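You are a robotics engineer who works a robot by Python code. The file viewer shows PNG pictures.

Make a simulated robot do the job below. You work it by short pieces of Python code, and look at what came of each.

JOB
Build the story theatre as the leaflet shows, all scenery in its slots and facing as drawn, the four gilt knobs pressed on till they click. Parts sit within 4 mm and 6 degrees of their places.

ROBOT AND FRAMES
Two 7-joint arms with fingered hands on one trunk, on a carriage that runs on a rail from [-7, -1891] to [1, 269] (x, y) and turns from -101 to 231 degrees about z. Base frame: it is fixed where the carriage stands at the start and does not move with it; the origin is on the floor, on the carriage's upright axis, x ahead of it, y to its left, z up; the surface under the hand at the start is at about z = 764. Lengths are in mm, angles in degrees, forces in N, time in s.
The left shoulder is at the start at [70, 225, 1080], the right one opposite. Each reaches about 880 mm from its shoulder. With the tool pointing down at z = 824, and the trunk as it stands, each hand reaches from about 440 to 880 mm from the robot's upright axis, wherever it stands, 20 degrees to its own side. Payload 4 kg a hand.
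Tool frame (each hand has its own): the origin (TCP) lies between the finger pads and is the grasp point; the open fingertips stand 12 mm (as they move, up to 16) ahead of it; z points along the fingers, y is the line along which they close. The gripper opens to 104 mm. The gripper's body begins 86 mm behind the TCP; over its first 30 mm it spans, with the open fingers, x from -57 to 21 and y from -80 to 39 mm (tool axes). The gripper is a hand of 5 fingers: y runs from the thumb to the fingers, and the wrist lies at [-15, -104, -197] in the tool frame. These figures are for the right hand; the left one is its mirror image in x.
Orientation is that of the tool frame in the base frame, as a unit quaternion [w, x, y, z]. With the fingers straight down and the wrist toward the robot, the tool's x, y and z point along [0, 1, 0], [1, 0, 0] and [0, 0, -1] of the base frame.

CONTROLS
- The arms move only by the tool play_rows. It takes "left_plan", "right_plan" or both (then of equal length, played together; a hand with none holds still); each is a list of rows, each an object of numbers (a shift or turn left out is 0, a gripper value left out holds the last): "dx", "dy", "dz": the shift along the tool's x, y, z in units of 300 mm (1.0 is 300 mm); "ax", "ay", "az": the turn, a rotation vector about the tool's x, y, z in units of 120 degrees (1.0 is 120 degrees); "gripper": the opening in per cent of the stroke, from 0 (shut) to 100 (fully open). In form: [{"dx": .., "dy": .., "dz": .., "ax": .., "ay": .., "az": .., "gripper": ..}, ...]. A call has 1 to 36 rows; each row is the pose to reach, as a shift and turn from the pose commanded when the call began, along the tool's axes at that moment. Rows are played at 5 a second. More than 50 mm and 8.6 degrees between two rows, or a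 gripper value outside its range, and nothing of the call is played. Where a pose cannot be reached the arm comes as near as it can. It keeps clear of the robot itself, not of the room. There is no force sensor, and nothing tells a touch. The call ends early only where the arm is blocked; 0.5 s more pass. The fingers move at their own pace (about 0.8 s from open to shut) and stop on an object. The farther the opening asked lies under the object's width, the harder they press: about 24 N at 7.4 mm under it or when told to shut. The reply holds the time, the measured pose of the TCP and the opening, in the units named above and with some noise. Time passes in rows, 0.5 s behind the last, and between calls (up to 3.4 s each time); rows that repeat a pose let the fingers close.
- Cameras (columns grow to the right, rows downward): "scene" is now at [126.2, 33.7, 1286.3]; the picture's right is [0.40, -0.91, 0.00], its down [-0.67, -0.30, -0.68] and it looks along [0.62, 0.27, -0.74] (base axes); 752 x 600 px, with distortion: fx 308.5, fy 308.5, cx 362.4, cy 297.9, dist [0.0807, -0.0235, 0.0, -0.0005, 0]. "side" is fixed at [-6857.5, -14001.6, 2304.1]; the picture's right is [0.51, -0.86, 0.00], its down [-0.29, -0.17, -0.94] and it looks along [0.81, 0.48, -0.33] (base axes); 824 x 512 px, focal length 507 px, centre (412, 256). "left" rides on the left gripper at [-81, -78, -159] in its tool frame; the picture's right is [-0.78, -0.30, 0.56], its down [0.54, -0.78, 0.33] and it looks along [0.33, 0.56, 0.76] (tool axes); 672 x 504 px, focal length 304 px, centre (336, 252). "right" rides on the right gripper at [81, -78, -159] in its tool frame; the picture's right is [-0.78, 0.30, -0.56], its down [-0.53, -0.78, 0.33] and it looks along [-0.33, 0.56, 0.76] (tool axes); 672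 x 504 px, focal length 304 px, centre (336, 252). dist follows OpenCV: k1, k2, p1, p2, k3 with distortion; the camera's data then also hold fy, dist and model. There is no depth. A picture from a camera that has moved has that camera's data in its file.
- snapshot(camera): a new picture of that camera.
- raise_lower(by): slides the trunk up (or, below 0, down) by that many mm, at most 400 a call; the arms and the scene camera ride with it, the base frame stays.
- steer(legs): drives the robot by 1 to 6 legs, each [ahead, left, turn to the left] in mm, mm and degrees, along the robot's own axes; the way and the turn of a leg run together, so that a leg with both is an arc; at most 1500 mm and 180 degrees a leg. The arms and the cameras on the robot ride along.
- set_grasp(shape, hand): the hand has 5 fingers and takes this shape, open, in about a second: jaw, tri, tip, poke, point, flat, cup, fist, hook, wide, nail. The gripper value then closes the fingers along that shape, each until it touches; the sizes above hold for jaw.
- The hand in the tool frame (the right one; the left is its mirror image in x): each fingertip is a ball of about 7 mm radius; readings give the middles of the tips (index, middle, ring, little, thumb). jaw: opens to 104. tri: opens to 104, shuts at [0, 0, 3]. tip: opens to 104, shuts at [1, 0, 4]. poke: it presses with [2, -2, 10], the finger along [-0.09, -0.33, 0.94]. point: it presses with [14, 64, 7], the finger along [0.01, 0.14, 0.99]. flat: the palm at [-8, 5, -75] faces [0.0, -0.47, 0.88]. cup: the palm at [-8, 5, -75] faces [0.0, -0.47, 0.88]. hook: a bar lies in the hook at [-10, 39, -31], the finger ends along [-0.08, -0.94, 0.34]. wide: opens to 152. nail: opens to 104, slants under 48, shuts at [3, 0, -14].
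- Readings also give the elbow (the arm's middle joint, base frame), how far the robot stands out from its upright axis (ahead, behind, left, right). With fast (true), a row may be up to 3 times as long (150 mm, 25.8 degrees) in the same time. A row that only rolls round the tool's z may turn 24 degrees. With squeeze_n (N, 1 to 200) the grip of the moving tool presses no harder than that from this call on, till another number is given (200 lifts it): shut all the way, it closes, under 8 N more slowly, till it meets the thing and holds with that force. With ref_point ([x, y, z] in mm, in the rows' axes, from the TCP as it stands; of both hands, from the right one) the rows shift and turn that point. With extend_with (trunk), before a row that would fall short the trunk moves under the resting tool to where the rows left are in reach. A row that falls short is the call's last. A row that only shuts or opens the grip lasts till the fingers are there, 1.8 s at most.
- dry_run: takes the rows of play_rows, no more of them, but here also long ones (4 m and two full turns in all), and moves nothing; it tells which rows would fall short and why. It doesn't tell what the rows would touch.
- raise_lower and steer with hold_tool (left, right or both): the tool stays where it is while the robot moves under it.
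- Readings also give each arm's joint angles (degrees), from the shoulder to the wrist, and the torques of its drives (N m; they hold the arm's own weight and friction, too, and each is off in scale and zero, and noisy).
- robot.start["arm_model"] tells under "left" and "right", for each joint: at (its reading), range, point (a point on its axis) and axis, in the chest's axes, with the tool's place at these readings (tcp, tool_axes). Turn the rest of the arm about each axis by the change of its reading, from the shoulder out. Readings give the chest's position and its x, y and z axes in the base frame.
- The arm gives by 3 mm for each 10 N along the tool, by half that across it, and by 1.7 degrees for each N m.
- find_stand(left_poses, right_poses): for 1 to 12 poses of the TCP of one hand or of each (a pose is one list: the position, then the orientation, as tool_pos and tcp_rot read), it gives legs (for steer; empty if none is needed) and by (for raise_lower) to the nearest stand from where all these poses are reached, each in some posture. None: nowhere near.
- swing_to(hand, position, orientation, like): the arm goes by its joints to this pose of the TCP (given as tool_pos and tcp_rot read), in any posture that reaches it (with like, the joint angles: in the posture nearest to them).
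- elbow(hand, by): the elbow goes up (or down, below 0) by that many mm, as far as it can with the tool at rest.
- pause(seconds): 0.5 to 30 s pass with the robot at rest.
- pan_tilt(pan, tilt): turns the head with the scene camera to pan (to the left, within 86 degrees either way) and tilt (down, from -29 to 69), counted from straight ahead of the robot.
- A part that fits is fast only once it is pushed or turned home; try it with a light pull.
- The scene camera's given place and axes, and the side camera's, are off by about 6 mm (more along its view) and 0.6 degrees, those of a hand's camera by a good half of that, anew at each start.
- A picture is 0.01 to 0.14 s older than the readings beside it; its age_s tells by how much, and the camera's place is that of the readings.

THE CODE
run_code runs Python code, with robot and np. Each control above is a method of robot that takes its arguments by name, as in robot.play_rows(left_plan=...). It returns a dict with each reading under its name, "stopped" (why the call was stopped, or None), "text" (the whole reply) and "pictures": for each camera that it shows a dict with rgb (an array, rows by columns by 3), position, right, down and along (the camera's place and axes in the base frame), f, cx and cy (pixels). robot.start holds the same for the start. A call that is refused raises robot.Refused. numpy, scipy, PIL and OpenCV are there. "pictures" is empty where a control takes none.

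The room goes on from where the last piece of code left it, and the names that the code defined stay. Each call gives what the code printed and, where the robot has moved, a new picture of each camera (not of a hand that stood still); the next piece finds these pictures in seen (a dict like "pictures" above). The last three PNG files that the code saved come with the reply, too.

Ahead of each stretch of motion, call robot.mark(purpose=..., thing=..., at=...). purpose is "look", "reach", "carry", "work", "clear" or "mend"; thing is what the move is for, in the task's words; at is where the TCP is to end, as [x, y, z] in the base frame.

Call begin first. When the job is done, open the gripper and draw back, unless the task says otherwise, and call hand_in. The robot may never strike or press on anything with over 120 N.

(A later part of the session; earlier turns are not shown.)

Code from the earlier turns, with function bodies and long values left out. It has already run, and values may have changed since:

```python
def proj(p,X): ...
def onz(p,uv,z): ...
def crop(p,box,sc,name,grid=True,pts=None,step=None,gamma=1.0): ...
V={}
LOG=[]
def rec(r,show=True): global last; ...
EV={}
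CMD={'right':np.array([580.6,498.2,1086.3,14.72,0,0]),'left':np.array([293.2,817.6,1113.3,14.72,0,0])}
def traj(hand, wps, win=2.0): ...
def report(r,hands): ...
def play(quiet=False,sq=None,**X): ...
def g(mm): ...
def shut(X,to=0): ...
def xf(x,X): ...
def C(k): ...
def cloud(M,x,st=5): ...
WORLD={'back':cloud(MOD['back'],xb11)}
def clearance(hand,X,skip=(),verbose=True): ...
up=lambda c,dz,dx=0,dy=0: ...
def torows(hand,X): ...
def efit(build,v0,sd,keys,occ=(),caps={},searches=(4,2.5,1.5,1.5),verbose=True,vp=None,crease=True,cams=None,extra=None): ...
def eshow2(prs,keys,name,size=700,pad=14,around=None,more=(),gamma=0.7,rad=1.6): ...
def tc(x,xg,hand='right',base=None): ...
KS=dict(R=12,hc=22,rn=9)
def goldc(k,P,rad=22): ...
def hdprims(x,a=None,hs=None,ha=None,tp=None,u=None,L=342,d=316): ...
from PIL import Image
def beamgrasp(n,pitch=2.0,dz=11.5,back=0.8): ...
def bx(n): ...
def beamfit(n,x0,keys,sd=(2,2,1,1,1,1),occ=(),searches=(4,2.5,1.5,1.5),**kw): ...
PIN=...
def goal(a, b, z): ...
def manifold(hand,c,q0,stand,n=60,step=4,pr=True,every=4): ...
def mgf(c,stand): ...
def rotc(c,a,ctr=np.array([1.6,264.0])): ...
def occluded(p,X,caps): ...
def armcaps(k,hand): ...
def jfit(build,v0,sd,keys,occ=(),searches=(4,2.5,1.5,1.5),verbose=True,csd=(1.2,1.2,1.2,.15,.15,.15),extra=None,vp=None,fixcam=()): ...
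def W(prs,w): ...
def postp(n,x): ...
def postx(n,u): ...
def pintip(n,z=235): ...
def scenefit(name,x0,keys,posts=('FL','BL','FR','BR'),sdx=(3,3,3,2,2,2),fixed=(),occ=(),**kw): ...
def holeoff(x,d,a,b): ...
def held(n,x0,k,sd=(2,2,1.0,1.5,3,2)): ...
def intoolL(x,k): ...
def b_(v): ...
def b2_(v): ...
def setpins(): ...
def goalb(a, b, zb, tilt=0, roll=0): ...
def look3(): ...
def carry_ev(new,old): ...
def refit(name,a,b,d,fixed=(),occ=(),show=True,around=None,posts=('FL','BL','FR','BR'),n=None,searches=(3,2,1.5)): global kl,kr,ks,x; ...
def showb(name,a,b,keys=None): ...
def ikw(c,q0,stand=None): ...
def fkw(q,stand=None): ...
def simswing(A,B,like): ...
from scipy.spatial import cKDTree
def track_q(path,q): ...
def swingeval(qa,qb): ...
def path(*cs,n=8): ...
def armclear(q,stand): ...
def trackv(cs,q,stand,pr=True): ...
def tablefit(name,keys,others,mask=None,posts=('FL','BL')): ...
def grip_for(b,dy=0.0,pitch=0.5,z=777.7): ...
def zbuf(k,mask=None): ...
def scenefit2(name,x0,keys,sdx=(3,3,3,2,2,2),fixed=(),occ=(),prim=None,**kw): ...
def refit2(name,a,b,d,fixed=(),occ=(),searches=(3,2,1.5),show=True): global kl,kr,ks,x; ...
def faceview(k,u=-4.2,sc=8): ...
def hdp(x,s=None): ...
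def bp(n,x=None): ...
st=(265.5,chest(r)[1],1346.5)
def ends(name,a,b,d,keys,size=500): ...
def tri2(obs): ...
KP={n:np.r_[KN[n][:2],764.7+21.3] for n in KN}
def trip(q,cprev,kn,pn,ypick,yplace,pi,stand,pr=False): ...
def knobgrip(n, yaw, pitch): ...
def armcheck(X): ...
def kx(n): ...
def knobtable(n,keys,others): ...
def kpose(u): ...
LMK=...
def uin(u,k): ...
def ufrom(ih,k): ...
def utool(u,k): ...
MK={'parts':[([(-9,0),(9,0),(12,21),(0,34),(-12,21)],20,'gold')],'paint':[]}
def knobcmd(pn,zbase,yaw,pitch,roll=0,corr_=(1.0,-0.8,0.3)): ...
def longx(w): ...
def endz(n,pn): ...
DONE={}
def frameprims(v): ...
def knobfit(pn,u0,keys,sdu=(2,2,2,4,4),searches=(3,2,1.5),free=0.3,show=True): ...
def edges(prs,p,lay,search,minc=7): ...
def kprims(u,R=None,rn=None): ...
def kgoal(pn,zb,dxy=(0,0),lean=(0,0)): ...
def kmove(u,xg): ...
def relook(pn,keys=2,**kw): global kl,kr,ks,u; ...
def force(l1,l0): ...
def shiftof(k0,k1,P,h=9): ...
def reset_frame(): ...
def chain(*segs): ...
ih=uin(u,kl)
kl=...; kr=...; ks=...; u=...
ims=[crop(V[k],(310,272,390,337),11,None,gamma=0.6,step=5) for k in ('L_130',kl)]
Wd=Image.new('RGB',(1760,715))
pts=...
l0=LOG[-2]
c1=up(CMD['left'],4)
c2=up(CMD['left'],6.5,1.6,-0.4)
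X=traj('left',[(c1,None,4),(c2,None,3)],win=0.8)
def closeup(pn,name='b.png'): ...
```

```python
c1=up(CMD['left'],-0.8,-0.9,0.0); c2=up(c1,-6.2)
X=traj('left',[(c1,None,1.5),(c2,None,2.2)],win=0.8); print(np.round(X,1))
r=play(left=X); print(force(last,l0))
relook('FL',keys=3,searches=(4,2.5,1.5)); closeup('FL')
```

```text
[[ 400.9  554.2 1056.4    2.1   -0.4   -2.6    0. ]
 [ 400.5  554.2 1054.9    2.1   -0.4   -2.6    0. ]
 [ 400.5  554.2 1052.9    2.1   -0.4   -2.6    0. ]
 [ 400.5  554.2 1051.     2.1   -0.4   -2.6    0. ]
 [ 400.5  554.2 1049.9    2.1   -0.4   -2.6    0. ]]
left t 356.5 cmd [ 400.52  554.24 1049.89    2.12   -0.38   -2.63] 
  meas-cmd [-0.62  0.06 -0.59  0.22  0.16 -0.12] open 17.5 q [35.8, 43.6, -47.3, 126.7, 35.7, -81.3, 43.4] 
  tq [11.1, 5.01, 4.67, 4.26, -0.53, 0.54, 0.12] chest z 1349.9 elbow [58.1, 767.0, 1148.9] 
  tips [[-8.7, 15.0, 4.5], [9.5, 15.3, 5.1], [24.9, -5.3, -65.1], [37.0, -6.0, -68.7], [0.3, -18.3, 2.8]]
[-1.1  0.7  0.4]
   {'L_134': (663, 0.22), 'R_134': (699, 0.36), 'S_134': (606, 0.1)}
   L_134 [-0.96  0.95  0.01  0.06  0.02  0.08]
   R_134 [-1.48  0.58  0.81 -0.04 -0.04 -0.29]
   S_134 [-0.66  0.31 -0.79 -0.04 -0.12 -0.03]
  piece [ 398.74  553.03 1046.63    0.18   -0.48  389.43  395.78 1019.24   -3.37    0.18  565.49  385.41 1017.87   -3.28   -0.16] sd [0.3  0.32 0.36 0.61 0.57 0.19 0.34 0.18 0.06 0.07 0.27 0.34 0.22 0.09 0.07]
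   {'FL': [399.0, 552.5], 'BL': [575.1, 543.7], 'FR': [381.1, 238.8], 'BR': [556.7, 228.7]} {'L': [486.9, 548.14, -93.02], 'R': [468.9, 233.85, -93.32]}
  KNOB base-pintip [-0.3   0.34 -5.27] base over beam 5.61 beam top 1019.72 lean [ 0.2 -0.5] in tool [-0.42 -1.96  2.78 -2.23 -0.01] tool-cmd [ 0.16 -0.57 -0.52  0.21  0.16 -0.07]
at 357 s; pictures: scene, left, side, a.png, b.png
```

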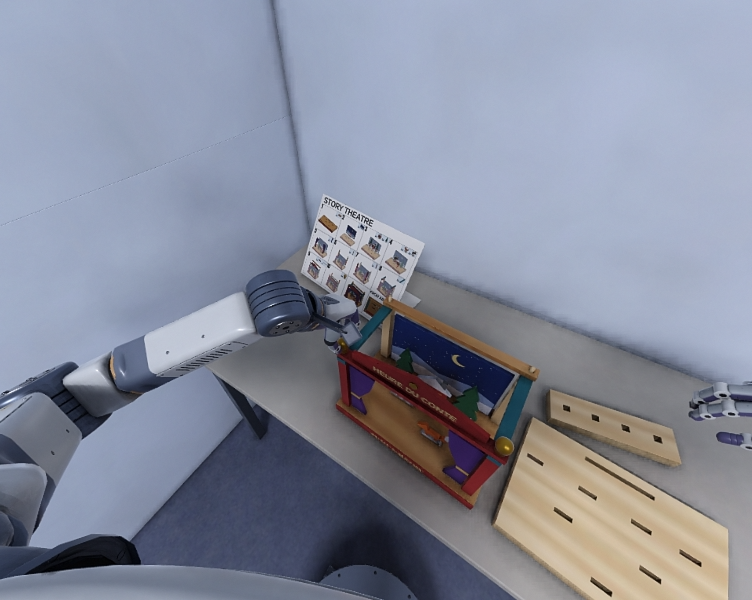

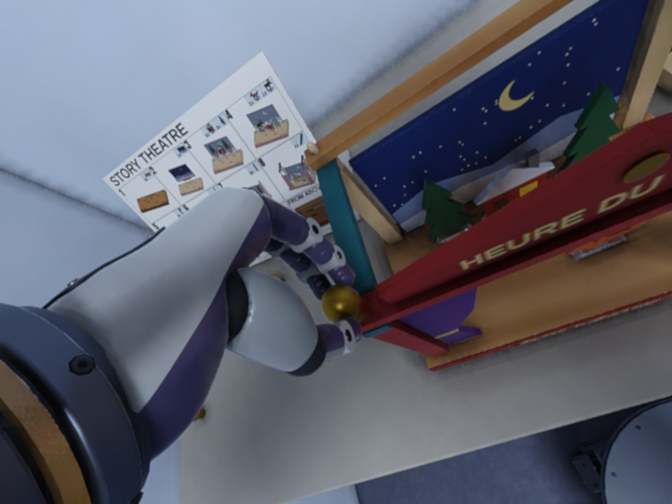

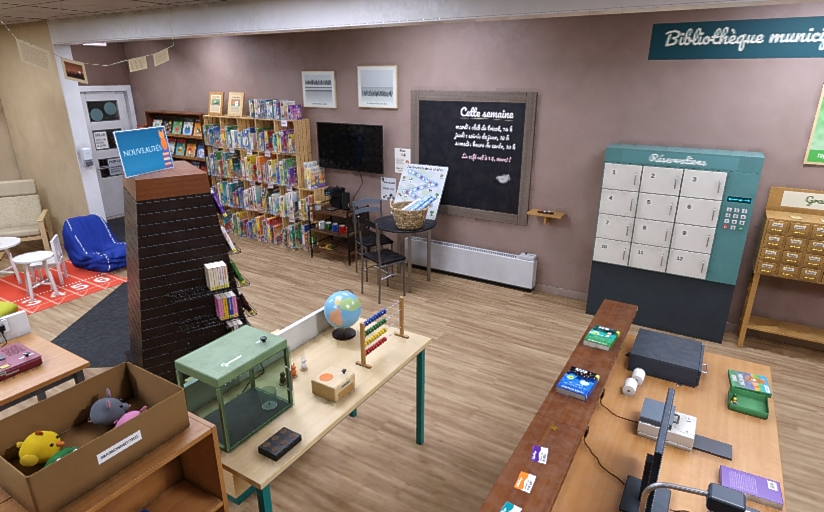

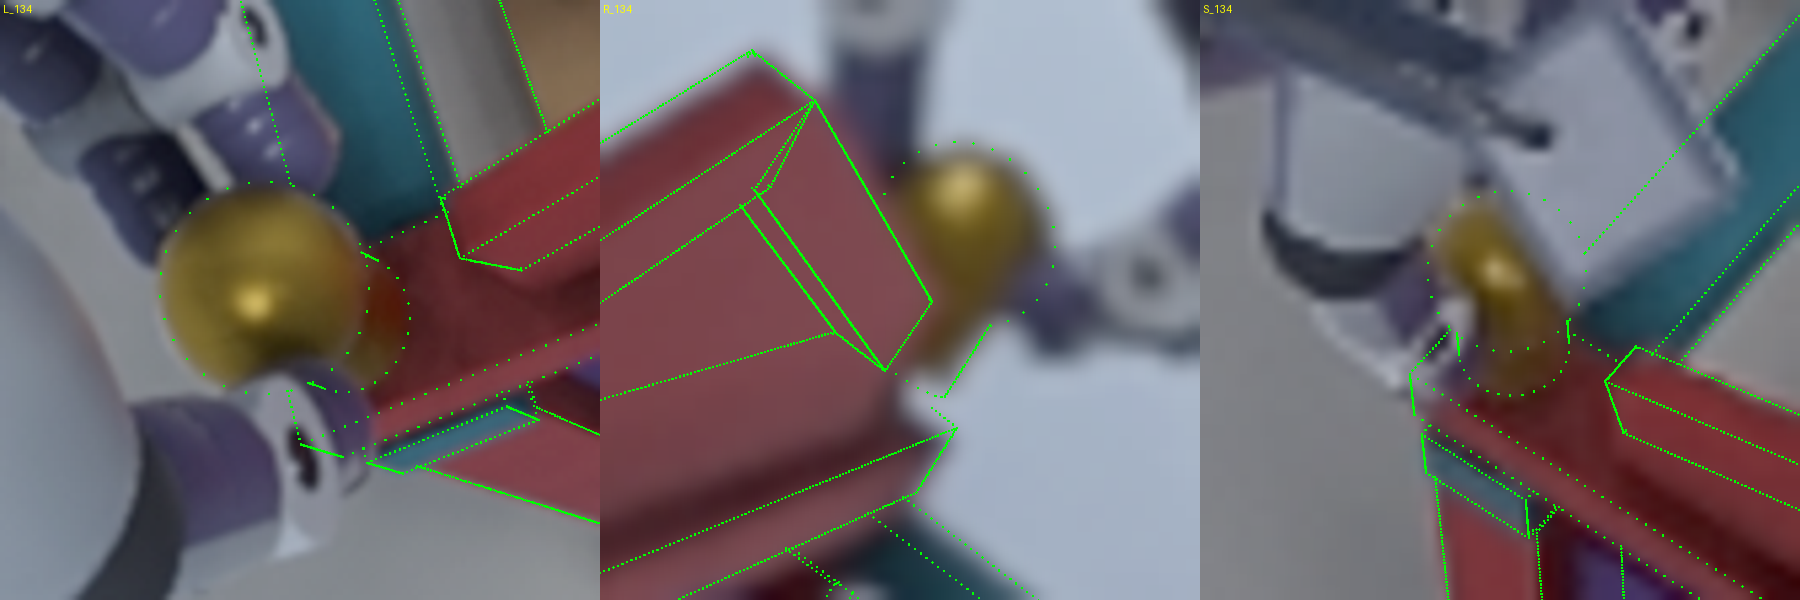

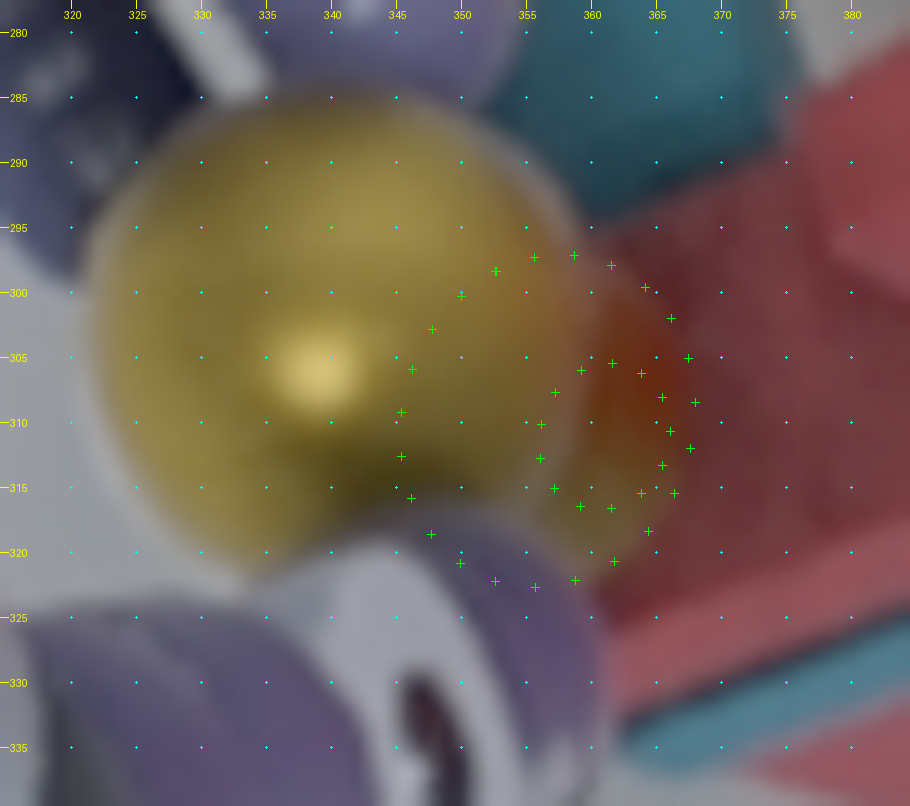

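```python
robot.mark(purpose='work',thing='gilt knob',at=[float(v) for v in up(CMD['left'],-6.7)[:3]])
l0=LOG[-1]; zseat=CMD['left'][2]-6.7
c=up(CMD['left'],-6.7-8.0)
X=traj('left',[(c,None,3)],win=1.0)
r=play(left=X,sq=18); print(force(last,l0))
reset_frame(); relook('FL',keys=3,searches=(4,2.5,1.5),sdu=(2,2,4,4,4)); kP=(kl,ks,kr)
```

```text
left t 357.9 cmd [ 400.52  554.24 1035.19    2.12   -0.38   -2.63] 
  meas-cmd [-1.12 -1.84  7.31  0.32  0.89  0.11] open 15.0 q [34.7, 43.6, -47.7, 126.1, 34.1, -79.6, 43.3] 
  tq [6.21, 5.03, 0.92, 1.35, 0.3, -0.59, -0.02] chest z 1347.8 elbow [53.5, 765.7, 1145.0] 
  tips [[-9.2, 13.3, 4.7], [9.0, 13.7, 4.1], [25.1, -3.4, -64.8], [37.0, -6.0, -68.7], [0.0, -17.0, 3.0]]
[  1.7  -1.2 -12.8]
   {'L_135': (633, 0.24), 'R_135': (681, 0.38), 'S_135': (595, 0.1)}
   L_135 [ 0.13  1.65 -0.8   0.08 -0.19  0.07]
   R_135 [-0.52  1.03  0.76 -0.01 -0.12 -0.16]
   S_135 [-1.18  0.21 -1.4  -0.06 -0.16  0.  ]
  piece [ 399.81  551.92 1039.68   -0.31    2.24  389.72  395.79 1018.91   -3.55    0.04  565.46  385.77 1018.09   -3.33   -0.04] sd [0.3  0.33 0.38 0.62 0.43 0.19 0.34 0.18 0.06 0.07 0.27 0.44 0.22 0.09 0.07]
   {'FL': [399.8, 551.9], 'BL': [576.0, 543.3], 'FR': [380.8, 238.8], 'BR': [556.2, 228.6]} {'L': [487.61, 547.71, -93.0], 'R': [468.58, 233.8, -93.33]}
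  KNOB base-pintip [  0.13   0.84 -12.2 ] base over beam -0.63 beam top 1019.03 lean [-0.3  2.2] in tool [-0.77 -1.38  2.06 -4.81  0.17] tool-cmd [ 0.61 -1.4   6.52  0.24  0.95  0.05]
at 358 s; pictures: scene, left, side, a.png
```

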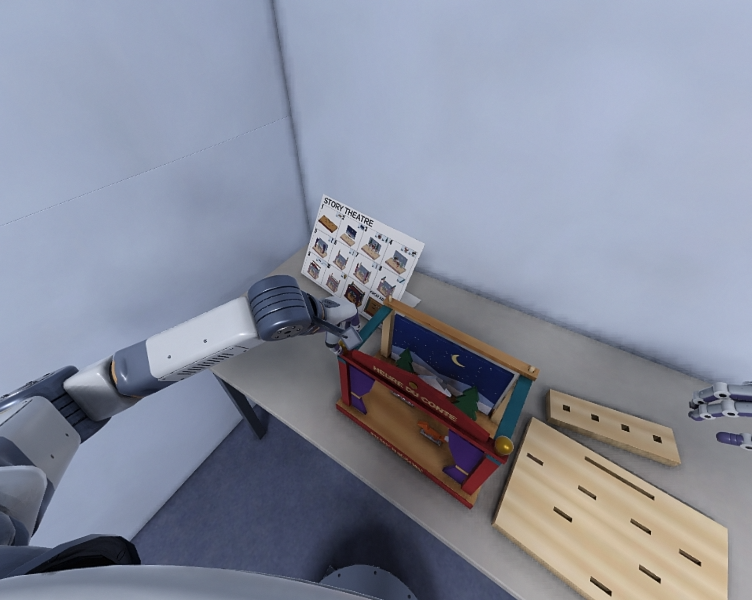

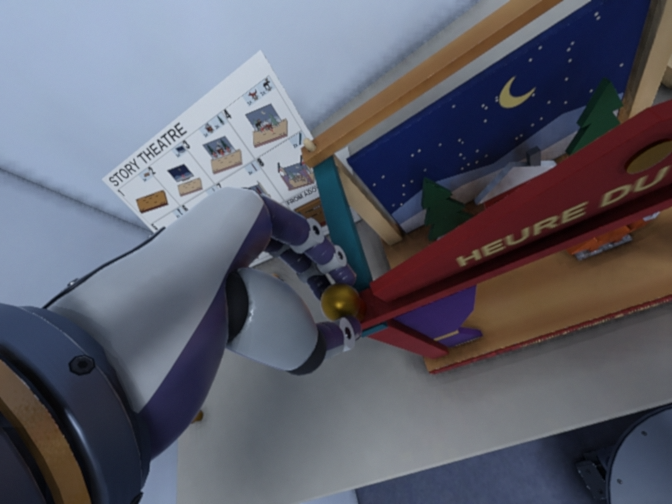

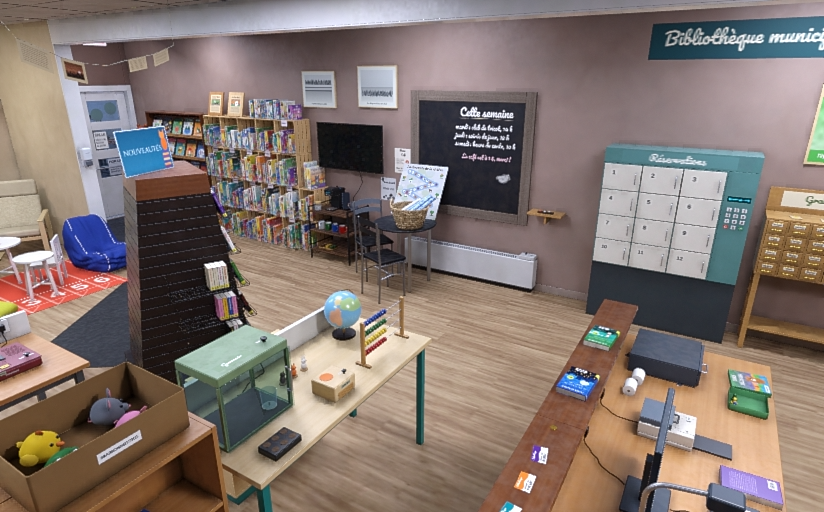

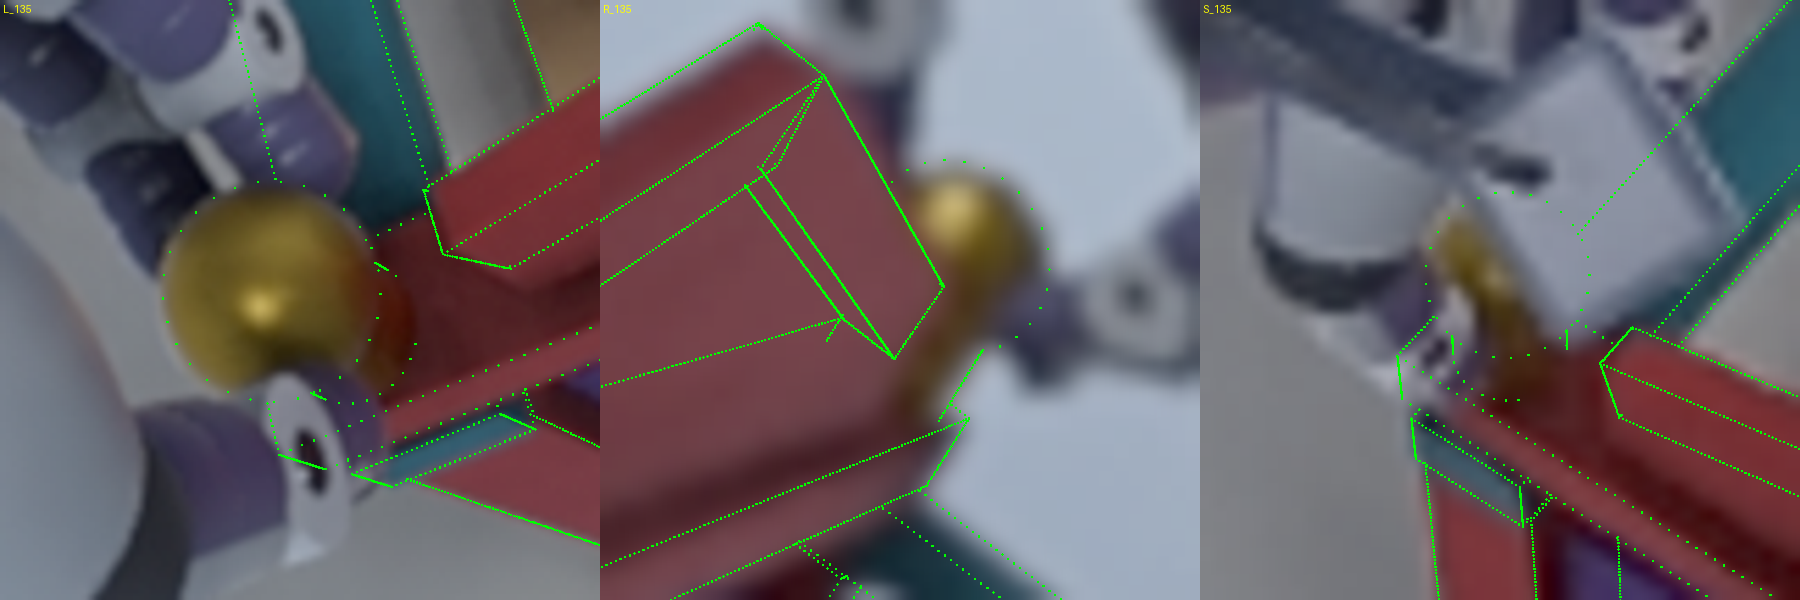

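```python
c=CMD['left'].copy(); c[2]=zseat+3.5
X=traj('left',[(c,None,4.5)],win=1.0)
r=play(left=X); print(force(last,l0))
old=(kl,ks,kr); kl,ks,kr=look3(); carry_ev((kl,ks,kr),old)
for nm,P in (('header end',[410,565,1013]),('ball',[404,553,1046]),('post',[410,553,990]),('FR corner',[369,227,1012]),('stage',[358,218,790])):
    print(nm,shiftof(kP[2],kr,P,h=5))
print('left cam, header end relative to hand',shiftof(kP[0],kl,[399,528,1025],h=12),'ball',shiftof(kP[0],kl,[399,552,1040],h=20),'stage corner',shiftof(kP[0],kl,[379,577,794],h=10))
uv=proj(C(kr),[400,553,1025])[0].astype(int)
ims=[crop(V[k],(uv[0]-25,uv[1]-25,uv[0]+25,uv[1]+25),12,None,gamma=0.7,step=5) for k in (kP[2],kr)]; Wd=Image.new('RGB',(1200,600)); [Wd.paste(im,(600*i,0)) for i,im in enumerate(ims)]; Wd.save('a.png')
```

```text
left t 359.1 cmd [ 400.52  554.24 1046.69    2.12   -0.38   -2.63] 
  meas-cmd [-0.12 -0.64 -0.09  0.39  0.16  0.04] open 16.0 q [36.2, 44.0, -48.4, 126.6, 35.5, -80.5, 44.0] 
  tq [12.22, 4.28, 6.31, 5.18, -0.52, 0.45, 0.09] chest z 1346.7 elbow [58.1, 767.8, 1147.9] 
  tips [[-9.2, 13.3, 4.7], [9.0, 13.7, 4.1], [25.1, -3.4, -64.8], [37.0, -6.0, -68.7], [0.0, -17.0, 3.0]]
[-0.5 -0.3  4. ]
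header end (array([ 0.93, -2.25]), 5.13)
ball (array([ 0.88, -2.15]), 4.65)
post (array([ 0.02, -1.64]), 3.03)
FR corner (array([-1.82,  1.19]), -2.28)
stage (array([-1.78,  1.56]), -3.89)
left cam, header end relative to hand (array([ 0.46, -0.22]), -0.36) ball (array([0.3 , 0.29]), -0.45) stage corner (array([ 1.29, -2.29]), -3.5)
at 359 s; pictures: scene, left, side, a.png
```

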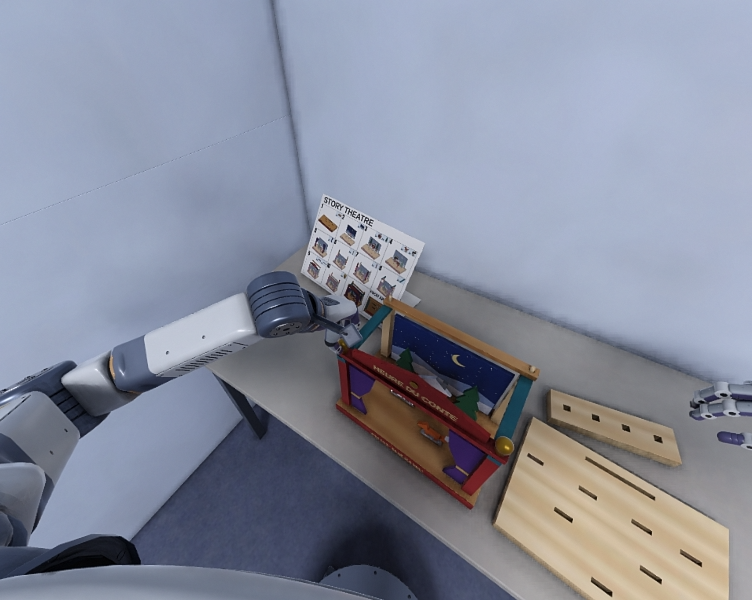

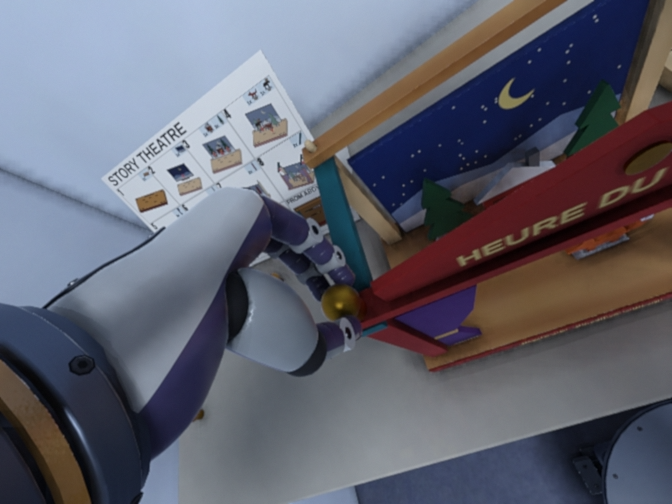

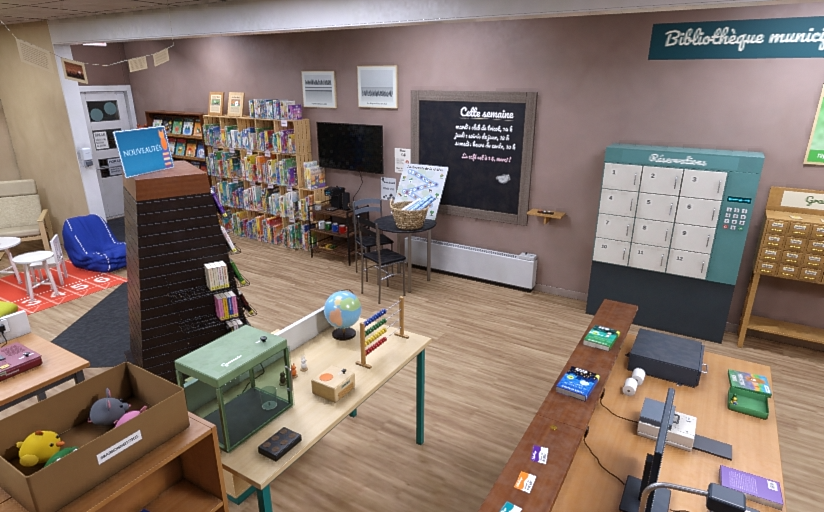

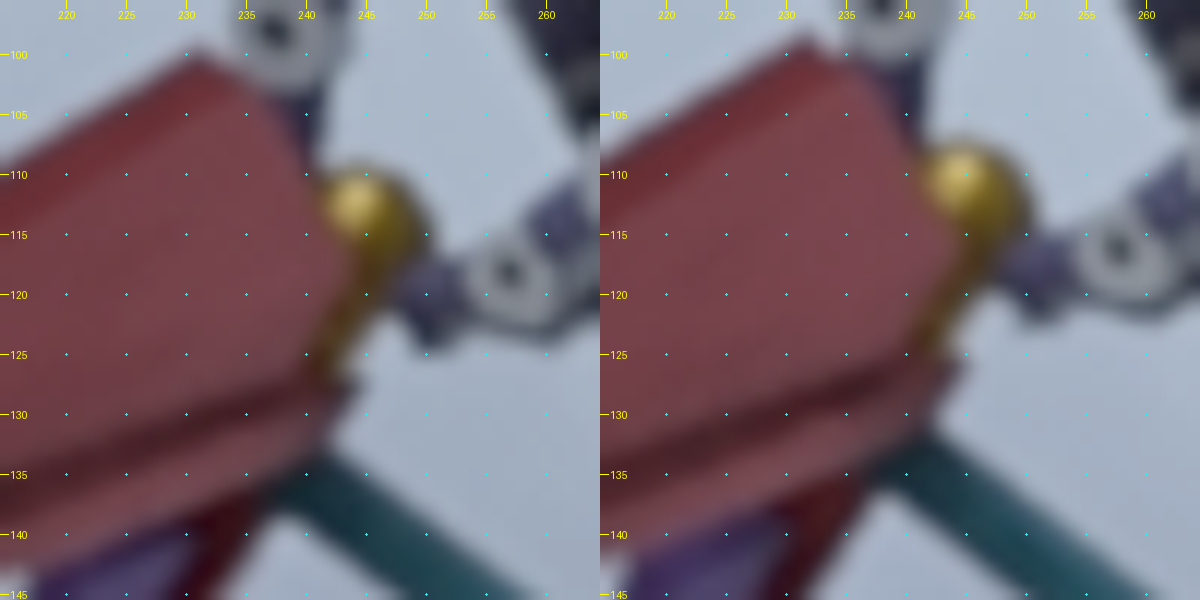

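```python
DONE['FL']=np.r_[399.4,553.0,1039.9,0,0]; WORLD['kFL']=cloud(MK,kpose(DONE['FL']),4); reset_frame()
print('table left edge',onz(C('L_129'),np.array([[207,121],[171,499.]]),764.7))
DZ=-92
GK=knobgrip('k4',18,14); cK=GK-np.r_[1.0,-0.8,0.4,0,0,0]; cU=up(cK,30-DZ)
c0=CMD['left'].copy(); cd=c0.copy(); cd[2]=zseat-1.8
X=chain(([(cd,None,4)],0.6),('grip',g(34),up(cd,1.5)),([(up(cd,36,0,8),None,24),(np.r_[450,660,1068,8,6,0],None,40),(np.r_[590,775,985,16,13,0],None,42),(cU,None,34)],2.2))
print(np.round(X,1)); clearance('left',X[4:]); ok=armcheck(X)>40
Xd=np.array([np.r_[up(cU,d),g(34)] for d in np.linspace(0,DZ-30,8)]); clearance('left',Xd)
rr=robot.dry_run(left_plan=torows('left',X)); print(rr['text'])
if 'every row' in rr['text'] and ok:
    robot.mark(purpose='reach',thing='gilt knob',at=[float(v) for v in GK[:3]])
    r=play(left=X)
    r0=last; r=robot.raise_lower(by=DZ,hold_tool='right'); CMD['left'][2]+=DZ; rec(r,show=False); report(r,['left','right']); print(r['stopped'])
    st=(265.5,st[1],r['chest position'][2])
    kl,ks,kr=look3(); KS.update(R=12.0)
    t=knobtable('k4',[kl,ks],['k3']); KS.update(R=12.5); GK=knobgrip('k4',t[3],t[4]); print(GK-t)
```

```text
table left edge [[ 869.18 1103.57  764.7 ]
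 [ 286.95 1106.43  764.7 ]]
[[ 400.5  554.2 1044.     2.1   -0.4   -2.6    0. ]
 [ 400.5  554.2 1041.4    2.1   -0.4   -2.6    0. ]
 [ 400.5  554.2 1042.9    2.1   -0.4   -2.6   32.7]
 [ 400.5  555.5 1048.3    2.1   -0.4   -2.6   32.7]
 [ 401.6  560.9 1061.7    2.3   -0.2   -2.6   32.7]
 [ 409.5  579.2 1072.5    3.2    0.8   -2.2   32.7]
 [ 424.6  609.9 1072.8    5.     2.7   -1.3   32.7]
 [ 443.6  643.4 1067.9    7.     4.9   -0.5   32.7]
 [ 467.1  672.4 1057.3    8.9    6.7   -0.1   32.7]
 [ 495.1  697.  1041.3   10.6    8.3    0.    32.7]
 [ 524.   720.8 1024.2   12.2    9.7    0.    32.7]
 [ 552.8  744.5 1007.    13.9   11.1    0.    32.7]
 [ 579.5  765.4  988.    15.4   12.4    0.    32.7]
 [ 600.4  779.5  964.1   16.5   13.2    0.    32.7]
 [ 616.2  787.4  936.6   17.3   13.7    0.    32.7]
 [ 626.3  792.3  917.8   17.8   13.9    0.    32.7]
 [ 630.   794.   911.    18.    14.     0.    32.7]]
clearance (mm,row,part): {'pFL': (24.3, 0, 4), 'hd': (29.3, 0, 4), 'kFL': (5.7, 0, 4)}
arm clearance 135 margin 17 [ 49.  23. -47.  46.  33. -30.  19.]
clearance (mm,row,part): {}
every row is in reach
left fingertips at the last pose, as now bent (base frame): [[645.0, 791.0, 911.0], [639.0, 808.0, 911.0], [602.0, 812.0, 974.0], [595.0, 822.0, 978.0], [613.0, 790.0, 904.0]]
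left t 362.9 cmd [629.97 794.02 911.02  18.    14.     0.  ] 
  meas-cmd [-3.07 -0.02 -0.52  0.34 -0.07  0.14] open 34.4 q [48.2, 23.9, -46.2, 47.9, 31.0, -30.7, 20.6] 
  tq [17.91, 3.2, 4.15, 6.5, -0.37, 0.71, 0.12] chest z 1346.5 elbow [174.3, 703.3, 1143.7] 
  tips [[-8.8, 24.8, 3.8], [9.2, 23.7, 3.8], [25.0, -7.4, -55.3], [35.2, -8.0, -61.1], [0.4, -24.4, 3.7]]
left t 364.9 cmd [629.97 794.02 819.02  18.    14.     0.  ] 
  meas-cmd [-2.67 -1.32  0.88  0.35  0.08  0.11] open 34.4 q [48.4, 24.1, -46.9, 48.0, 31.0, -30.6, 21.4] 
  tq [18.49, 3.54, 3.71, 5.24, -0.2, 0.77, 0.05] chest z 1255.1 elbow [172.3, 702.6, 1056.6] 
  tips [[-8.8, 24.8, 3.8], [9.2, 23.7, 3.8], [25.0, -7.4, -55.3], [35.2, -8.0, -61.1], [0.4, -24.4, 3.7]]
right t 364.9 cmd [ 550.   10. 1085. -272.   33.    0.] 
  meas-cmd [ 0.1   1.4   0.7   0.2  -0.59  0.05] open 40.6 q [104.0, 96.5, -112.1, 90.4, -20.6, 71.5, 88.0] 
  tq [4.24, -2.89, 6.65, 0.12, 1.47, 0.06, 0.01] chest z 1255.1 elbow [248.3, -244.3, 1246.4] 
  tips [[9.6, 26.6, 4.0], [-9.3, 27.5, 3.9], [-24.5, -6.3, -55.0], [-35.8, -8.2, -61.8], [0.3, -27.5, 1.4]]
None
   {'L_137': (38, 0.77), 'S_137': (164, 0.1)}
   L_137 [-0.19  0.9  -0.17  0.04  0.01  0.03]
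   S_137 [ 0.01  0.05  0.07 -0.02 -0.04 -0.02]
k4 [630.47 792.75] was [630.51 793.07] tool [629.02 793.61 818.85  18.3   14.11   0.15] tool-cmd [-0.95 -0.41 -0.16  0.3   0.11  0.15]
[  1.9   -0.72 -29.43   0.     0.    -0.15]
at 365 s; pictures: scene, left, side, a.png
```

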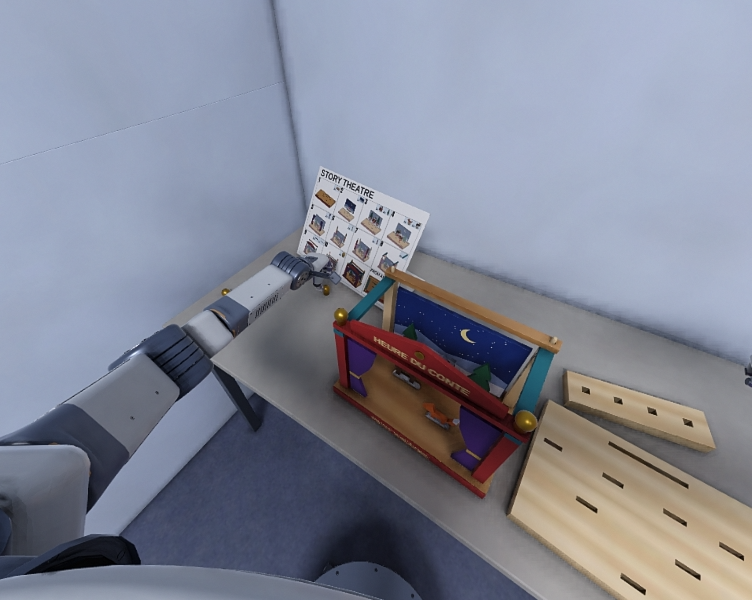

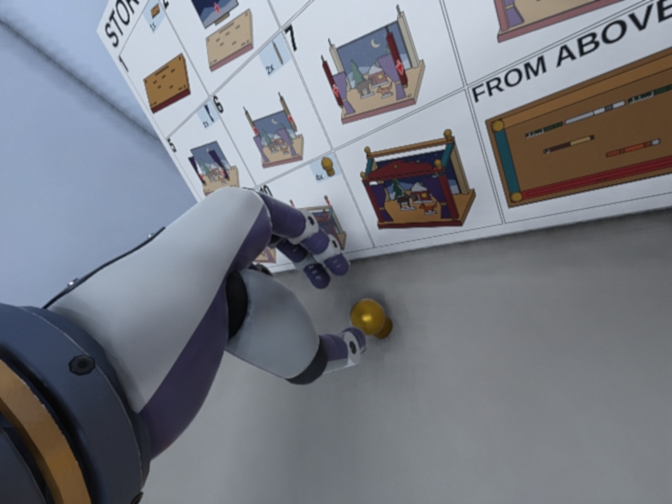

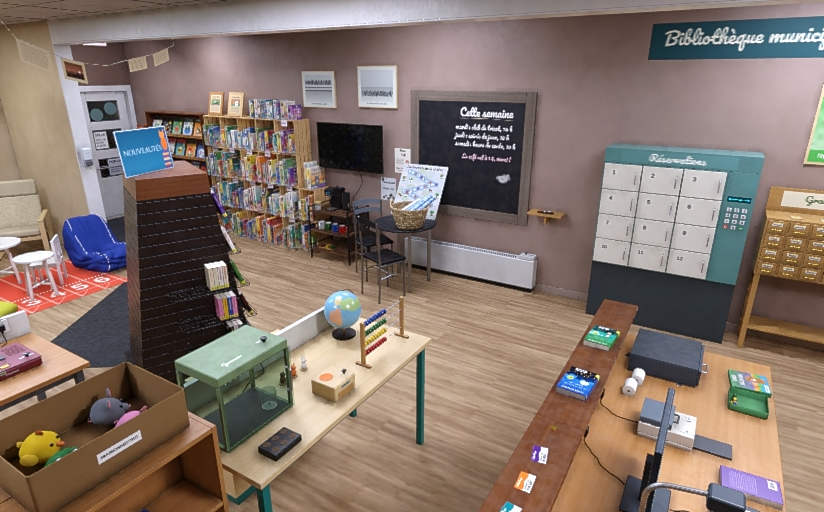

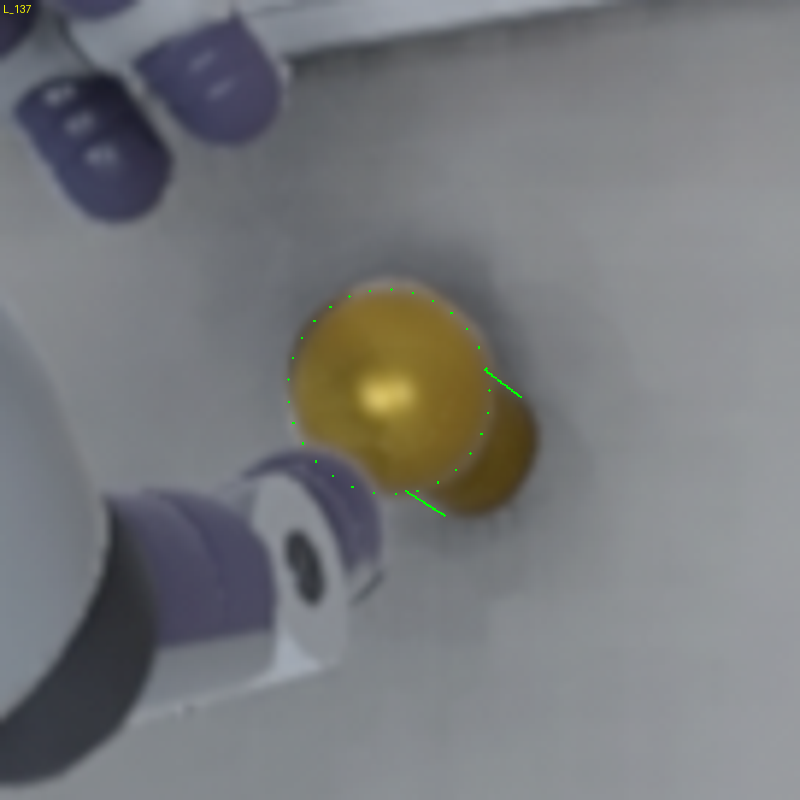

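```python
c=CMD['left'].copy(); c[:3]+=[1.4,-0.6,-29.6]
X=shut(traj('left',[(c,None,11)],win=1.5))
r=play(left=X,sq=7)
old=kl; kl,ks,kr=look3(); zbuf(kl,LMK); EV[kl]=EV[old].copy()
u=efit(lambda v:kprims(v),np.r_[KP['k4'],0,0],[2,2,0.4,4,4],[kl],caps={kl:[None]},searches=(4,2.5,1.5,1.5)); print(utool(u,kl))
eshow2(kprims(u),[kl],'a.png',size=700,around=[u[:3]+[20,20,20],u[:3]-[20,20,20]],pad=10,rad=1.6)
```

```text
left t 367.7 cmd [631.37 793.42 789.42  18.    14.     0.  ] 
  meas-cmd [-2.57 -0.22  0.08  0.35  0.08  0.11] open 19.9 q [48.7, 21.0, -47.5, 40.1, 32.6, -25.1, 18.4] 
  tq [18.24, 3.25, 3.36, 5.27, -0.24, 0.77, 0.1] chest z 1255.2 elbow [184.1, 687.2, 1052.4] 
  tips [[-8.9, 14.1, 4.9], [8.5, 14.7, 4.6], [24.0, -7.0, -60.0], [34.1, -8.0, -66.5], [0.0, -19.4, 4.0]]
   {'L_138': (56, 0.39)}
  v [628.27 790.41 785.56  -1.44   4.12] sd [0.25 0.3  0.34 0.87 0.61]
[-1.27 -3.46  2.25 -3.24 11.41]
at 368 s; pictures: scene, left, side, a.png
```

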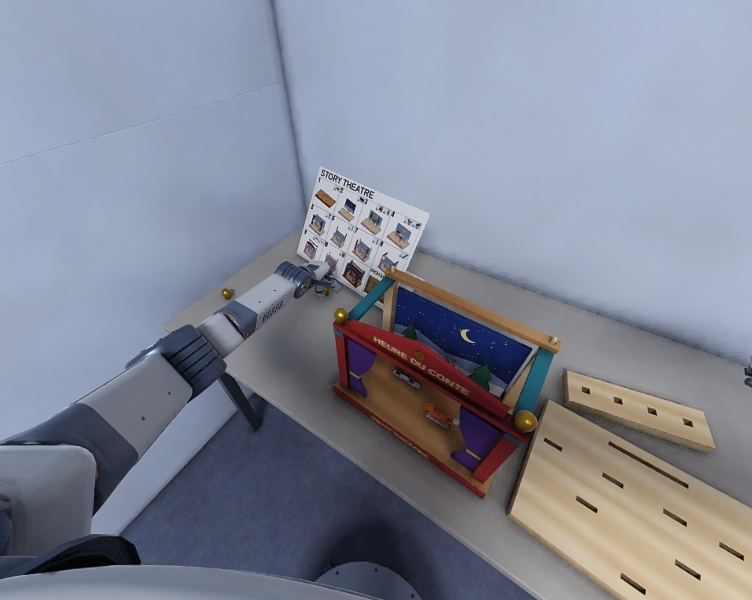

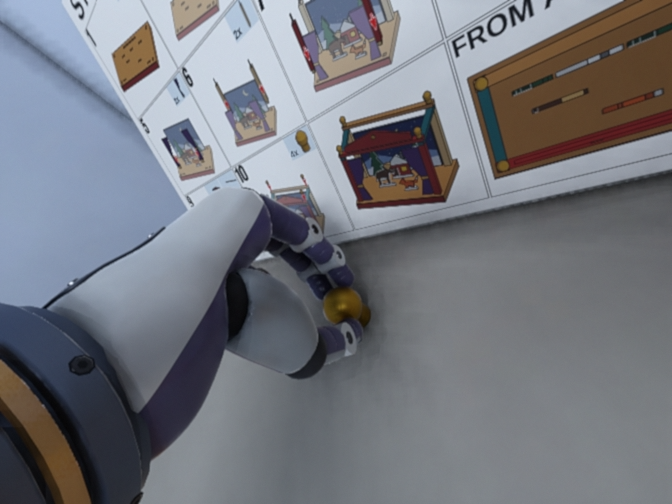

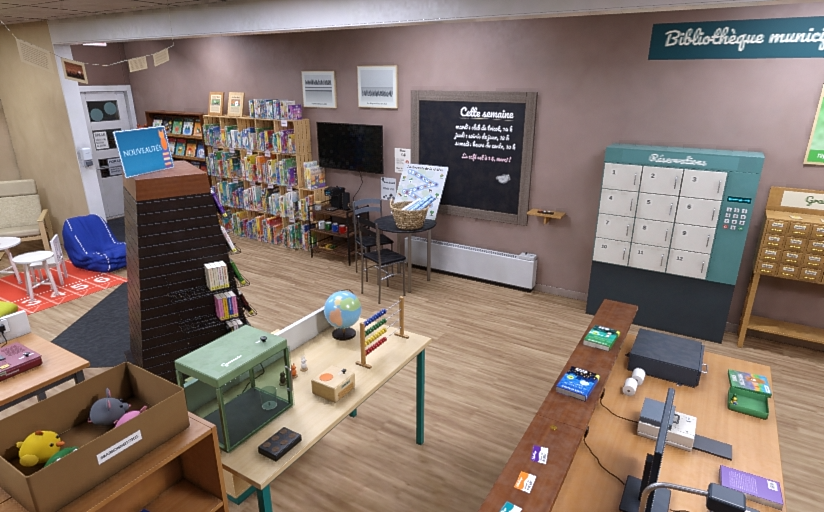

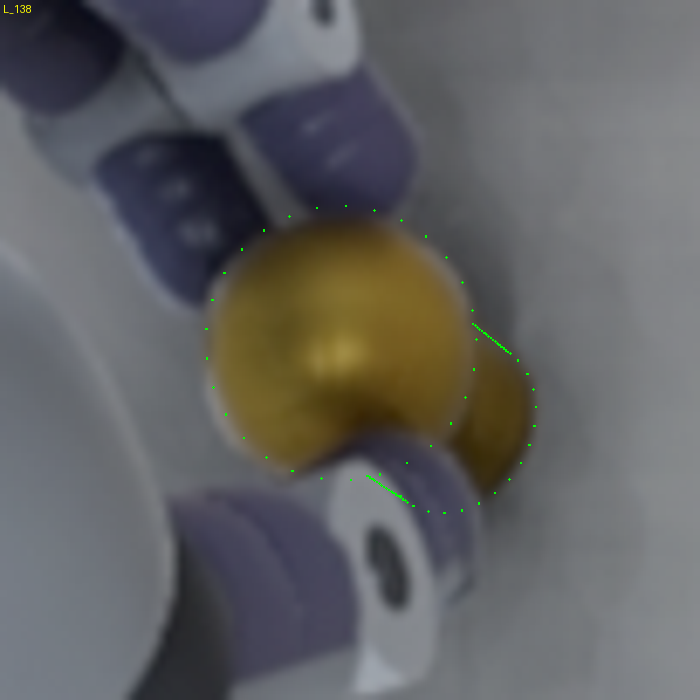

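```python
allobs=np.vstack([WORLD[n] for n in ('pFL','pBL','bL','pFR','pBR','bR','bB','hd','curtL','back','kFL','kFR')])[::3]; AT=cKDTree(allobs)
setpins(); PIN['BL']=np.array([575.4,543.5]); ih=uin(u,kl)
xk=kpose(u); xg=np.r_[PIN['BL'],1037.5,-16,-0.5,1.5]
cH=tc(xk,xg,'left'); cH[0]-=1.0; print(cH); c0=CMD['left'].copy()
X=traj('left',[(up(c0,40,-2,0),None,22),(np.r_[600,735,1030,12,14,cH[5]/2],None,42),(up(cH,24,2,50),None,40),(up(cH,12,0,6),None,26),(cH,None,12)],win=2.2)
print(np.round(X,1)); clearance('left',X); ok=armcheck(np.vstack([X,np.r_[up(cH,-28),0]]))>40
rr=robot.dry_run(left_plan=torows('left',np.vstack([X,np.r_[up(cH,-28),0]]))); print(rr['text'])
if 'every row' in rr['text'] and ok:
    robot.mark(purpose='carry',thing='gilt knob',at=[float(v) for v in up(cH,-19)[:3]])
    r=play(left=X)
    kl,ks,kr=look3(); u=ufrom(ih,kl); EV[kr]=EV['R_126'].copy(); EV[ks]=EV['S_137'].copy()
    u=knobfit('BL',u,[kl,kr,ks],searches=(4,2.5,1.5,1.5)); closeup('BL')
```

```text
[ 577.99  545.2  1062.45    2.47   12.29   -2.25]
[[ 631.1  793.4  794.5   18.    14.     0.     0. ]
 [ 630.4  793.3  809.    18.    14.    -0.     0. ]
 [ 627.9  789.9  835.4   17.6   14.    -0.1    0. ]
 [ 623.4  781.6  869.8   16.8   14.    -0.2    0. ]
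 [ 617.7  770.3  909.    15.6   14.    -0.4    0. ]
 [ 612.   758.8  948.2   14.4   14.    -0.7    0. ]
 [ 606.2  747.4  987.4   13.3   14.    -0.9    0. ]
 [ 600.6  729.7 1020.4   11.8   13.9   -1.1    0. ]
 [ 595.3  701.6 1043.     9.7   13.6   -1.4    0. ]
 [ 590.1  665.8 1057.9    7.3   13.2   -1.7    0. ]
 [ 585.   629.8 1072.3    4.8   12.7   -2.     0. ]
 [ 581.   597.2 1080.4    3.1   12.4   -2.2    0. ]
 [ 578.9  570.3 1079.2    2.5   12.3   -2.3    0. ]
 [ 578.2  553.4 1071.2    2.5   12.3   -2.3    0. ]
 [ 578.   546.5 1065.     2.5   12.3   -2.3    0. ]
 [ 578.   545.2 1062.5    2.5   12.3   -2.3    0. ]]
clearance (mm,row,part): {'pBL': (17.7, 15, 4), 'bB': (29.2, 15, 4)}
arm clearance 72 margin 37 [ 54.  26. -50. 100.  32. -73.  37.]
every row is in reach
left fingertips at the last pose, as now bent (base frame): [[592.0, 535.0, 1034.0], [591.0, 552.0, 1033.0], [555.0, 569.0, 1090.0], [553.0, 580.0, 1096.0], [558.0, 543.0, 1027.0]]
left t 371.4 cmd [ 577.99  545.2  1062.45    2.47   12.29   -2.25] 
  meas-cmd [-2.49 -1.7   0.05  0.28  0.26  0.24] open 19.4 q [56.7, 26.0, -49.2, 101.9, 33.6, -76.6, 37.2] 
  tq [17.17, 0.97, 6.24, 4.0, -0.45, 0.55, 0.1] chest z 1254.1 elbow [189.8, 720.9, 1092.0] 
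  tips [[-8.4, 15.0, 4.8], [8.5, 14.7, 4.6], [25.0, -3.9, -64.7], [36.5, -4.6, -70.3], [0.0, -19.4, 4.0]]
   {'L_139': (325, 0.15), 'R_139': (709, 0.33), 'S_139': (703, 0.15)}
   L_139 [-0.81 -0.04  0.97 -0.04  0.02 -0.05]
   R_139 [-1.47  0.5   1.69 -0.07 -0.02 -0.25]
   S_139 [-0.33  0.24 -0.55 -0.02 -0.09 -0.04]
  piece [ 573.88  543.   1058.07   -4.75    1.04  389.76  395.54 1018.93   -3.61    0.01  565.33  386.09 1018.22   -3.25    0.03] sd [0.38 0.35 0.34 0.62 0.44 0.24 0.38 0.19 0.08 0.07 0.25 0.37 0.22 0.08 0.07]
   {'FL': [399.1, 553.0], 'BL': [574.9, 543.1], 'FR': [381.0, 239.3], 'BR': [556.6, 229.0]} {'L': [487.03, 548.28, -93.23], 'R': [468.82, 234.1, -93.34]}
  KNOB base-pintip [0.71 0.26 6.25] base over beam 18.56 beam top 1018.3 lean [-4.7  1. ] in tool [ 0.07 -3.61  4.27 -2.84  7.67] tool-cmd [-1.52 -2.    0.57  0.24  0.17  0.21]
at 371 s; pictures: scene, left, side, a.png, b.png
```

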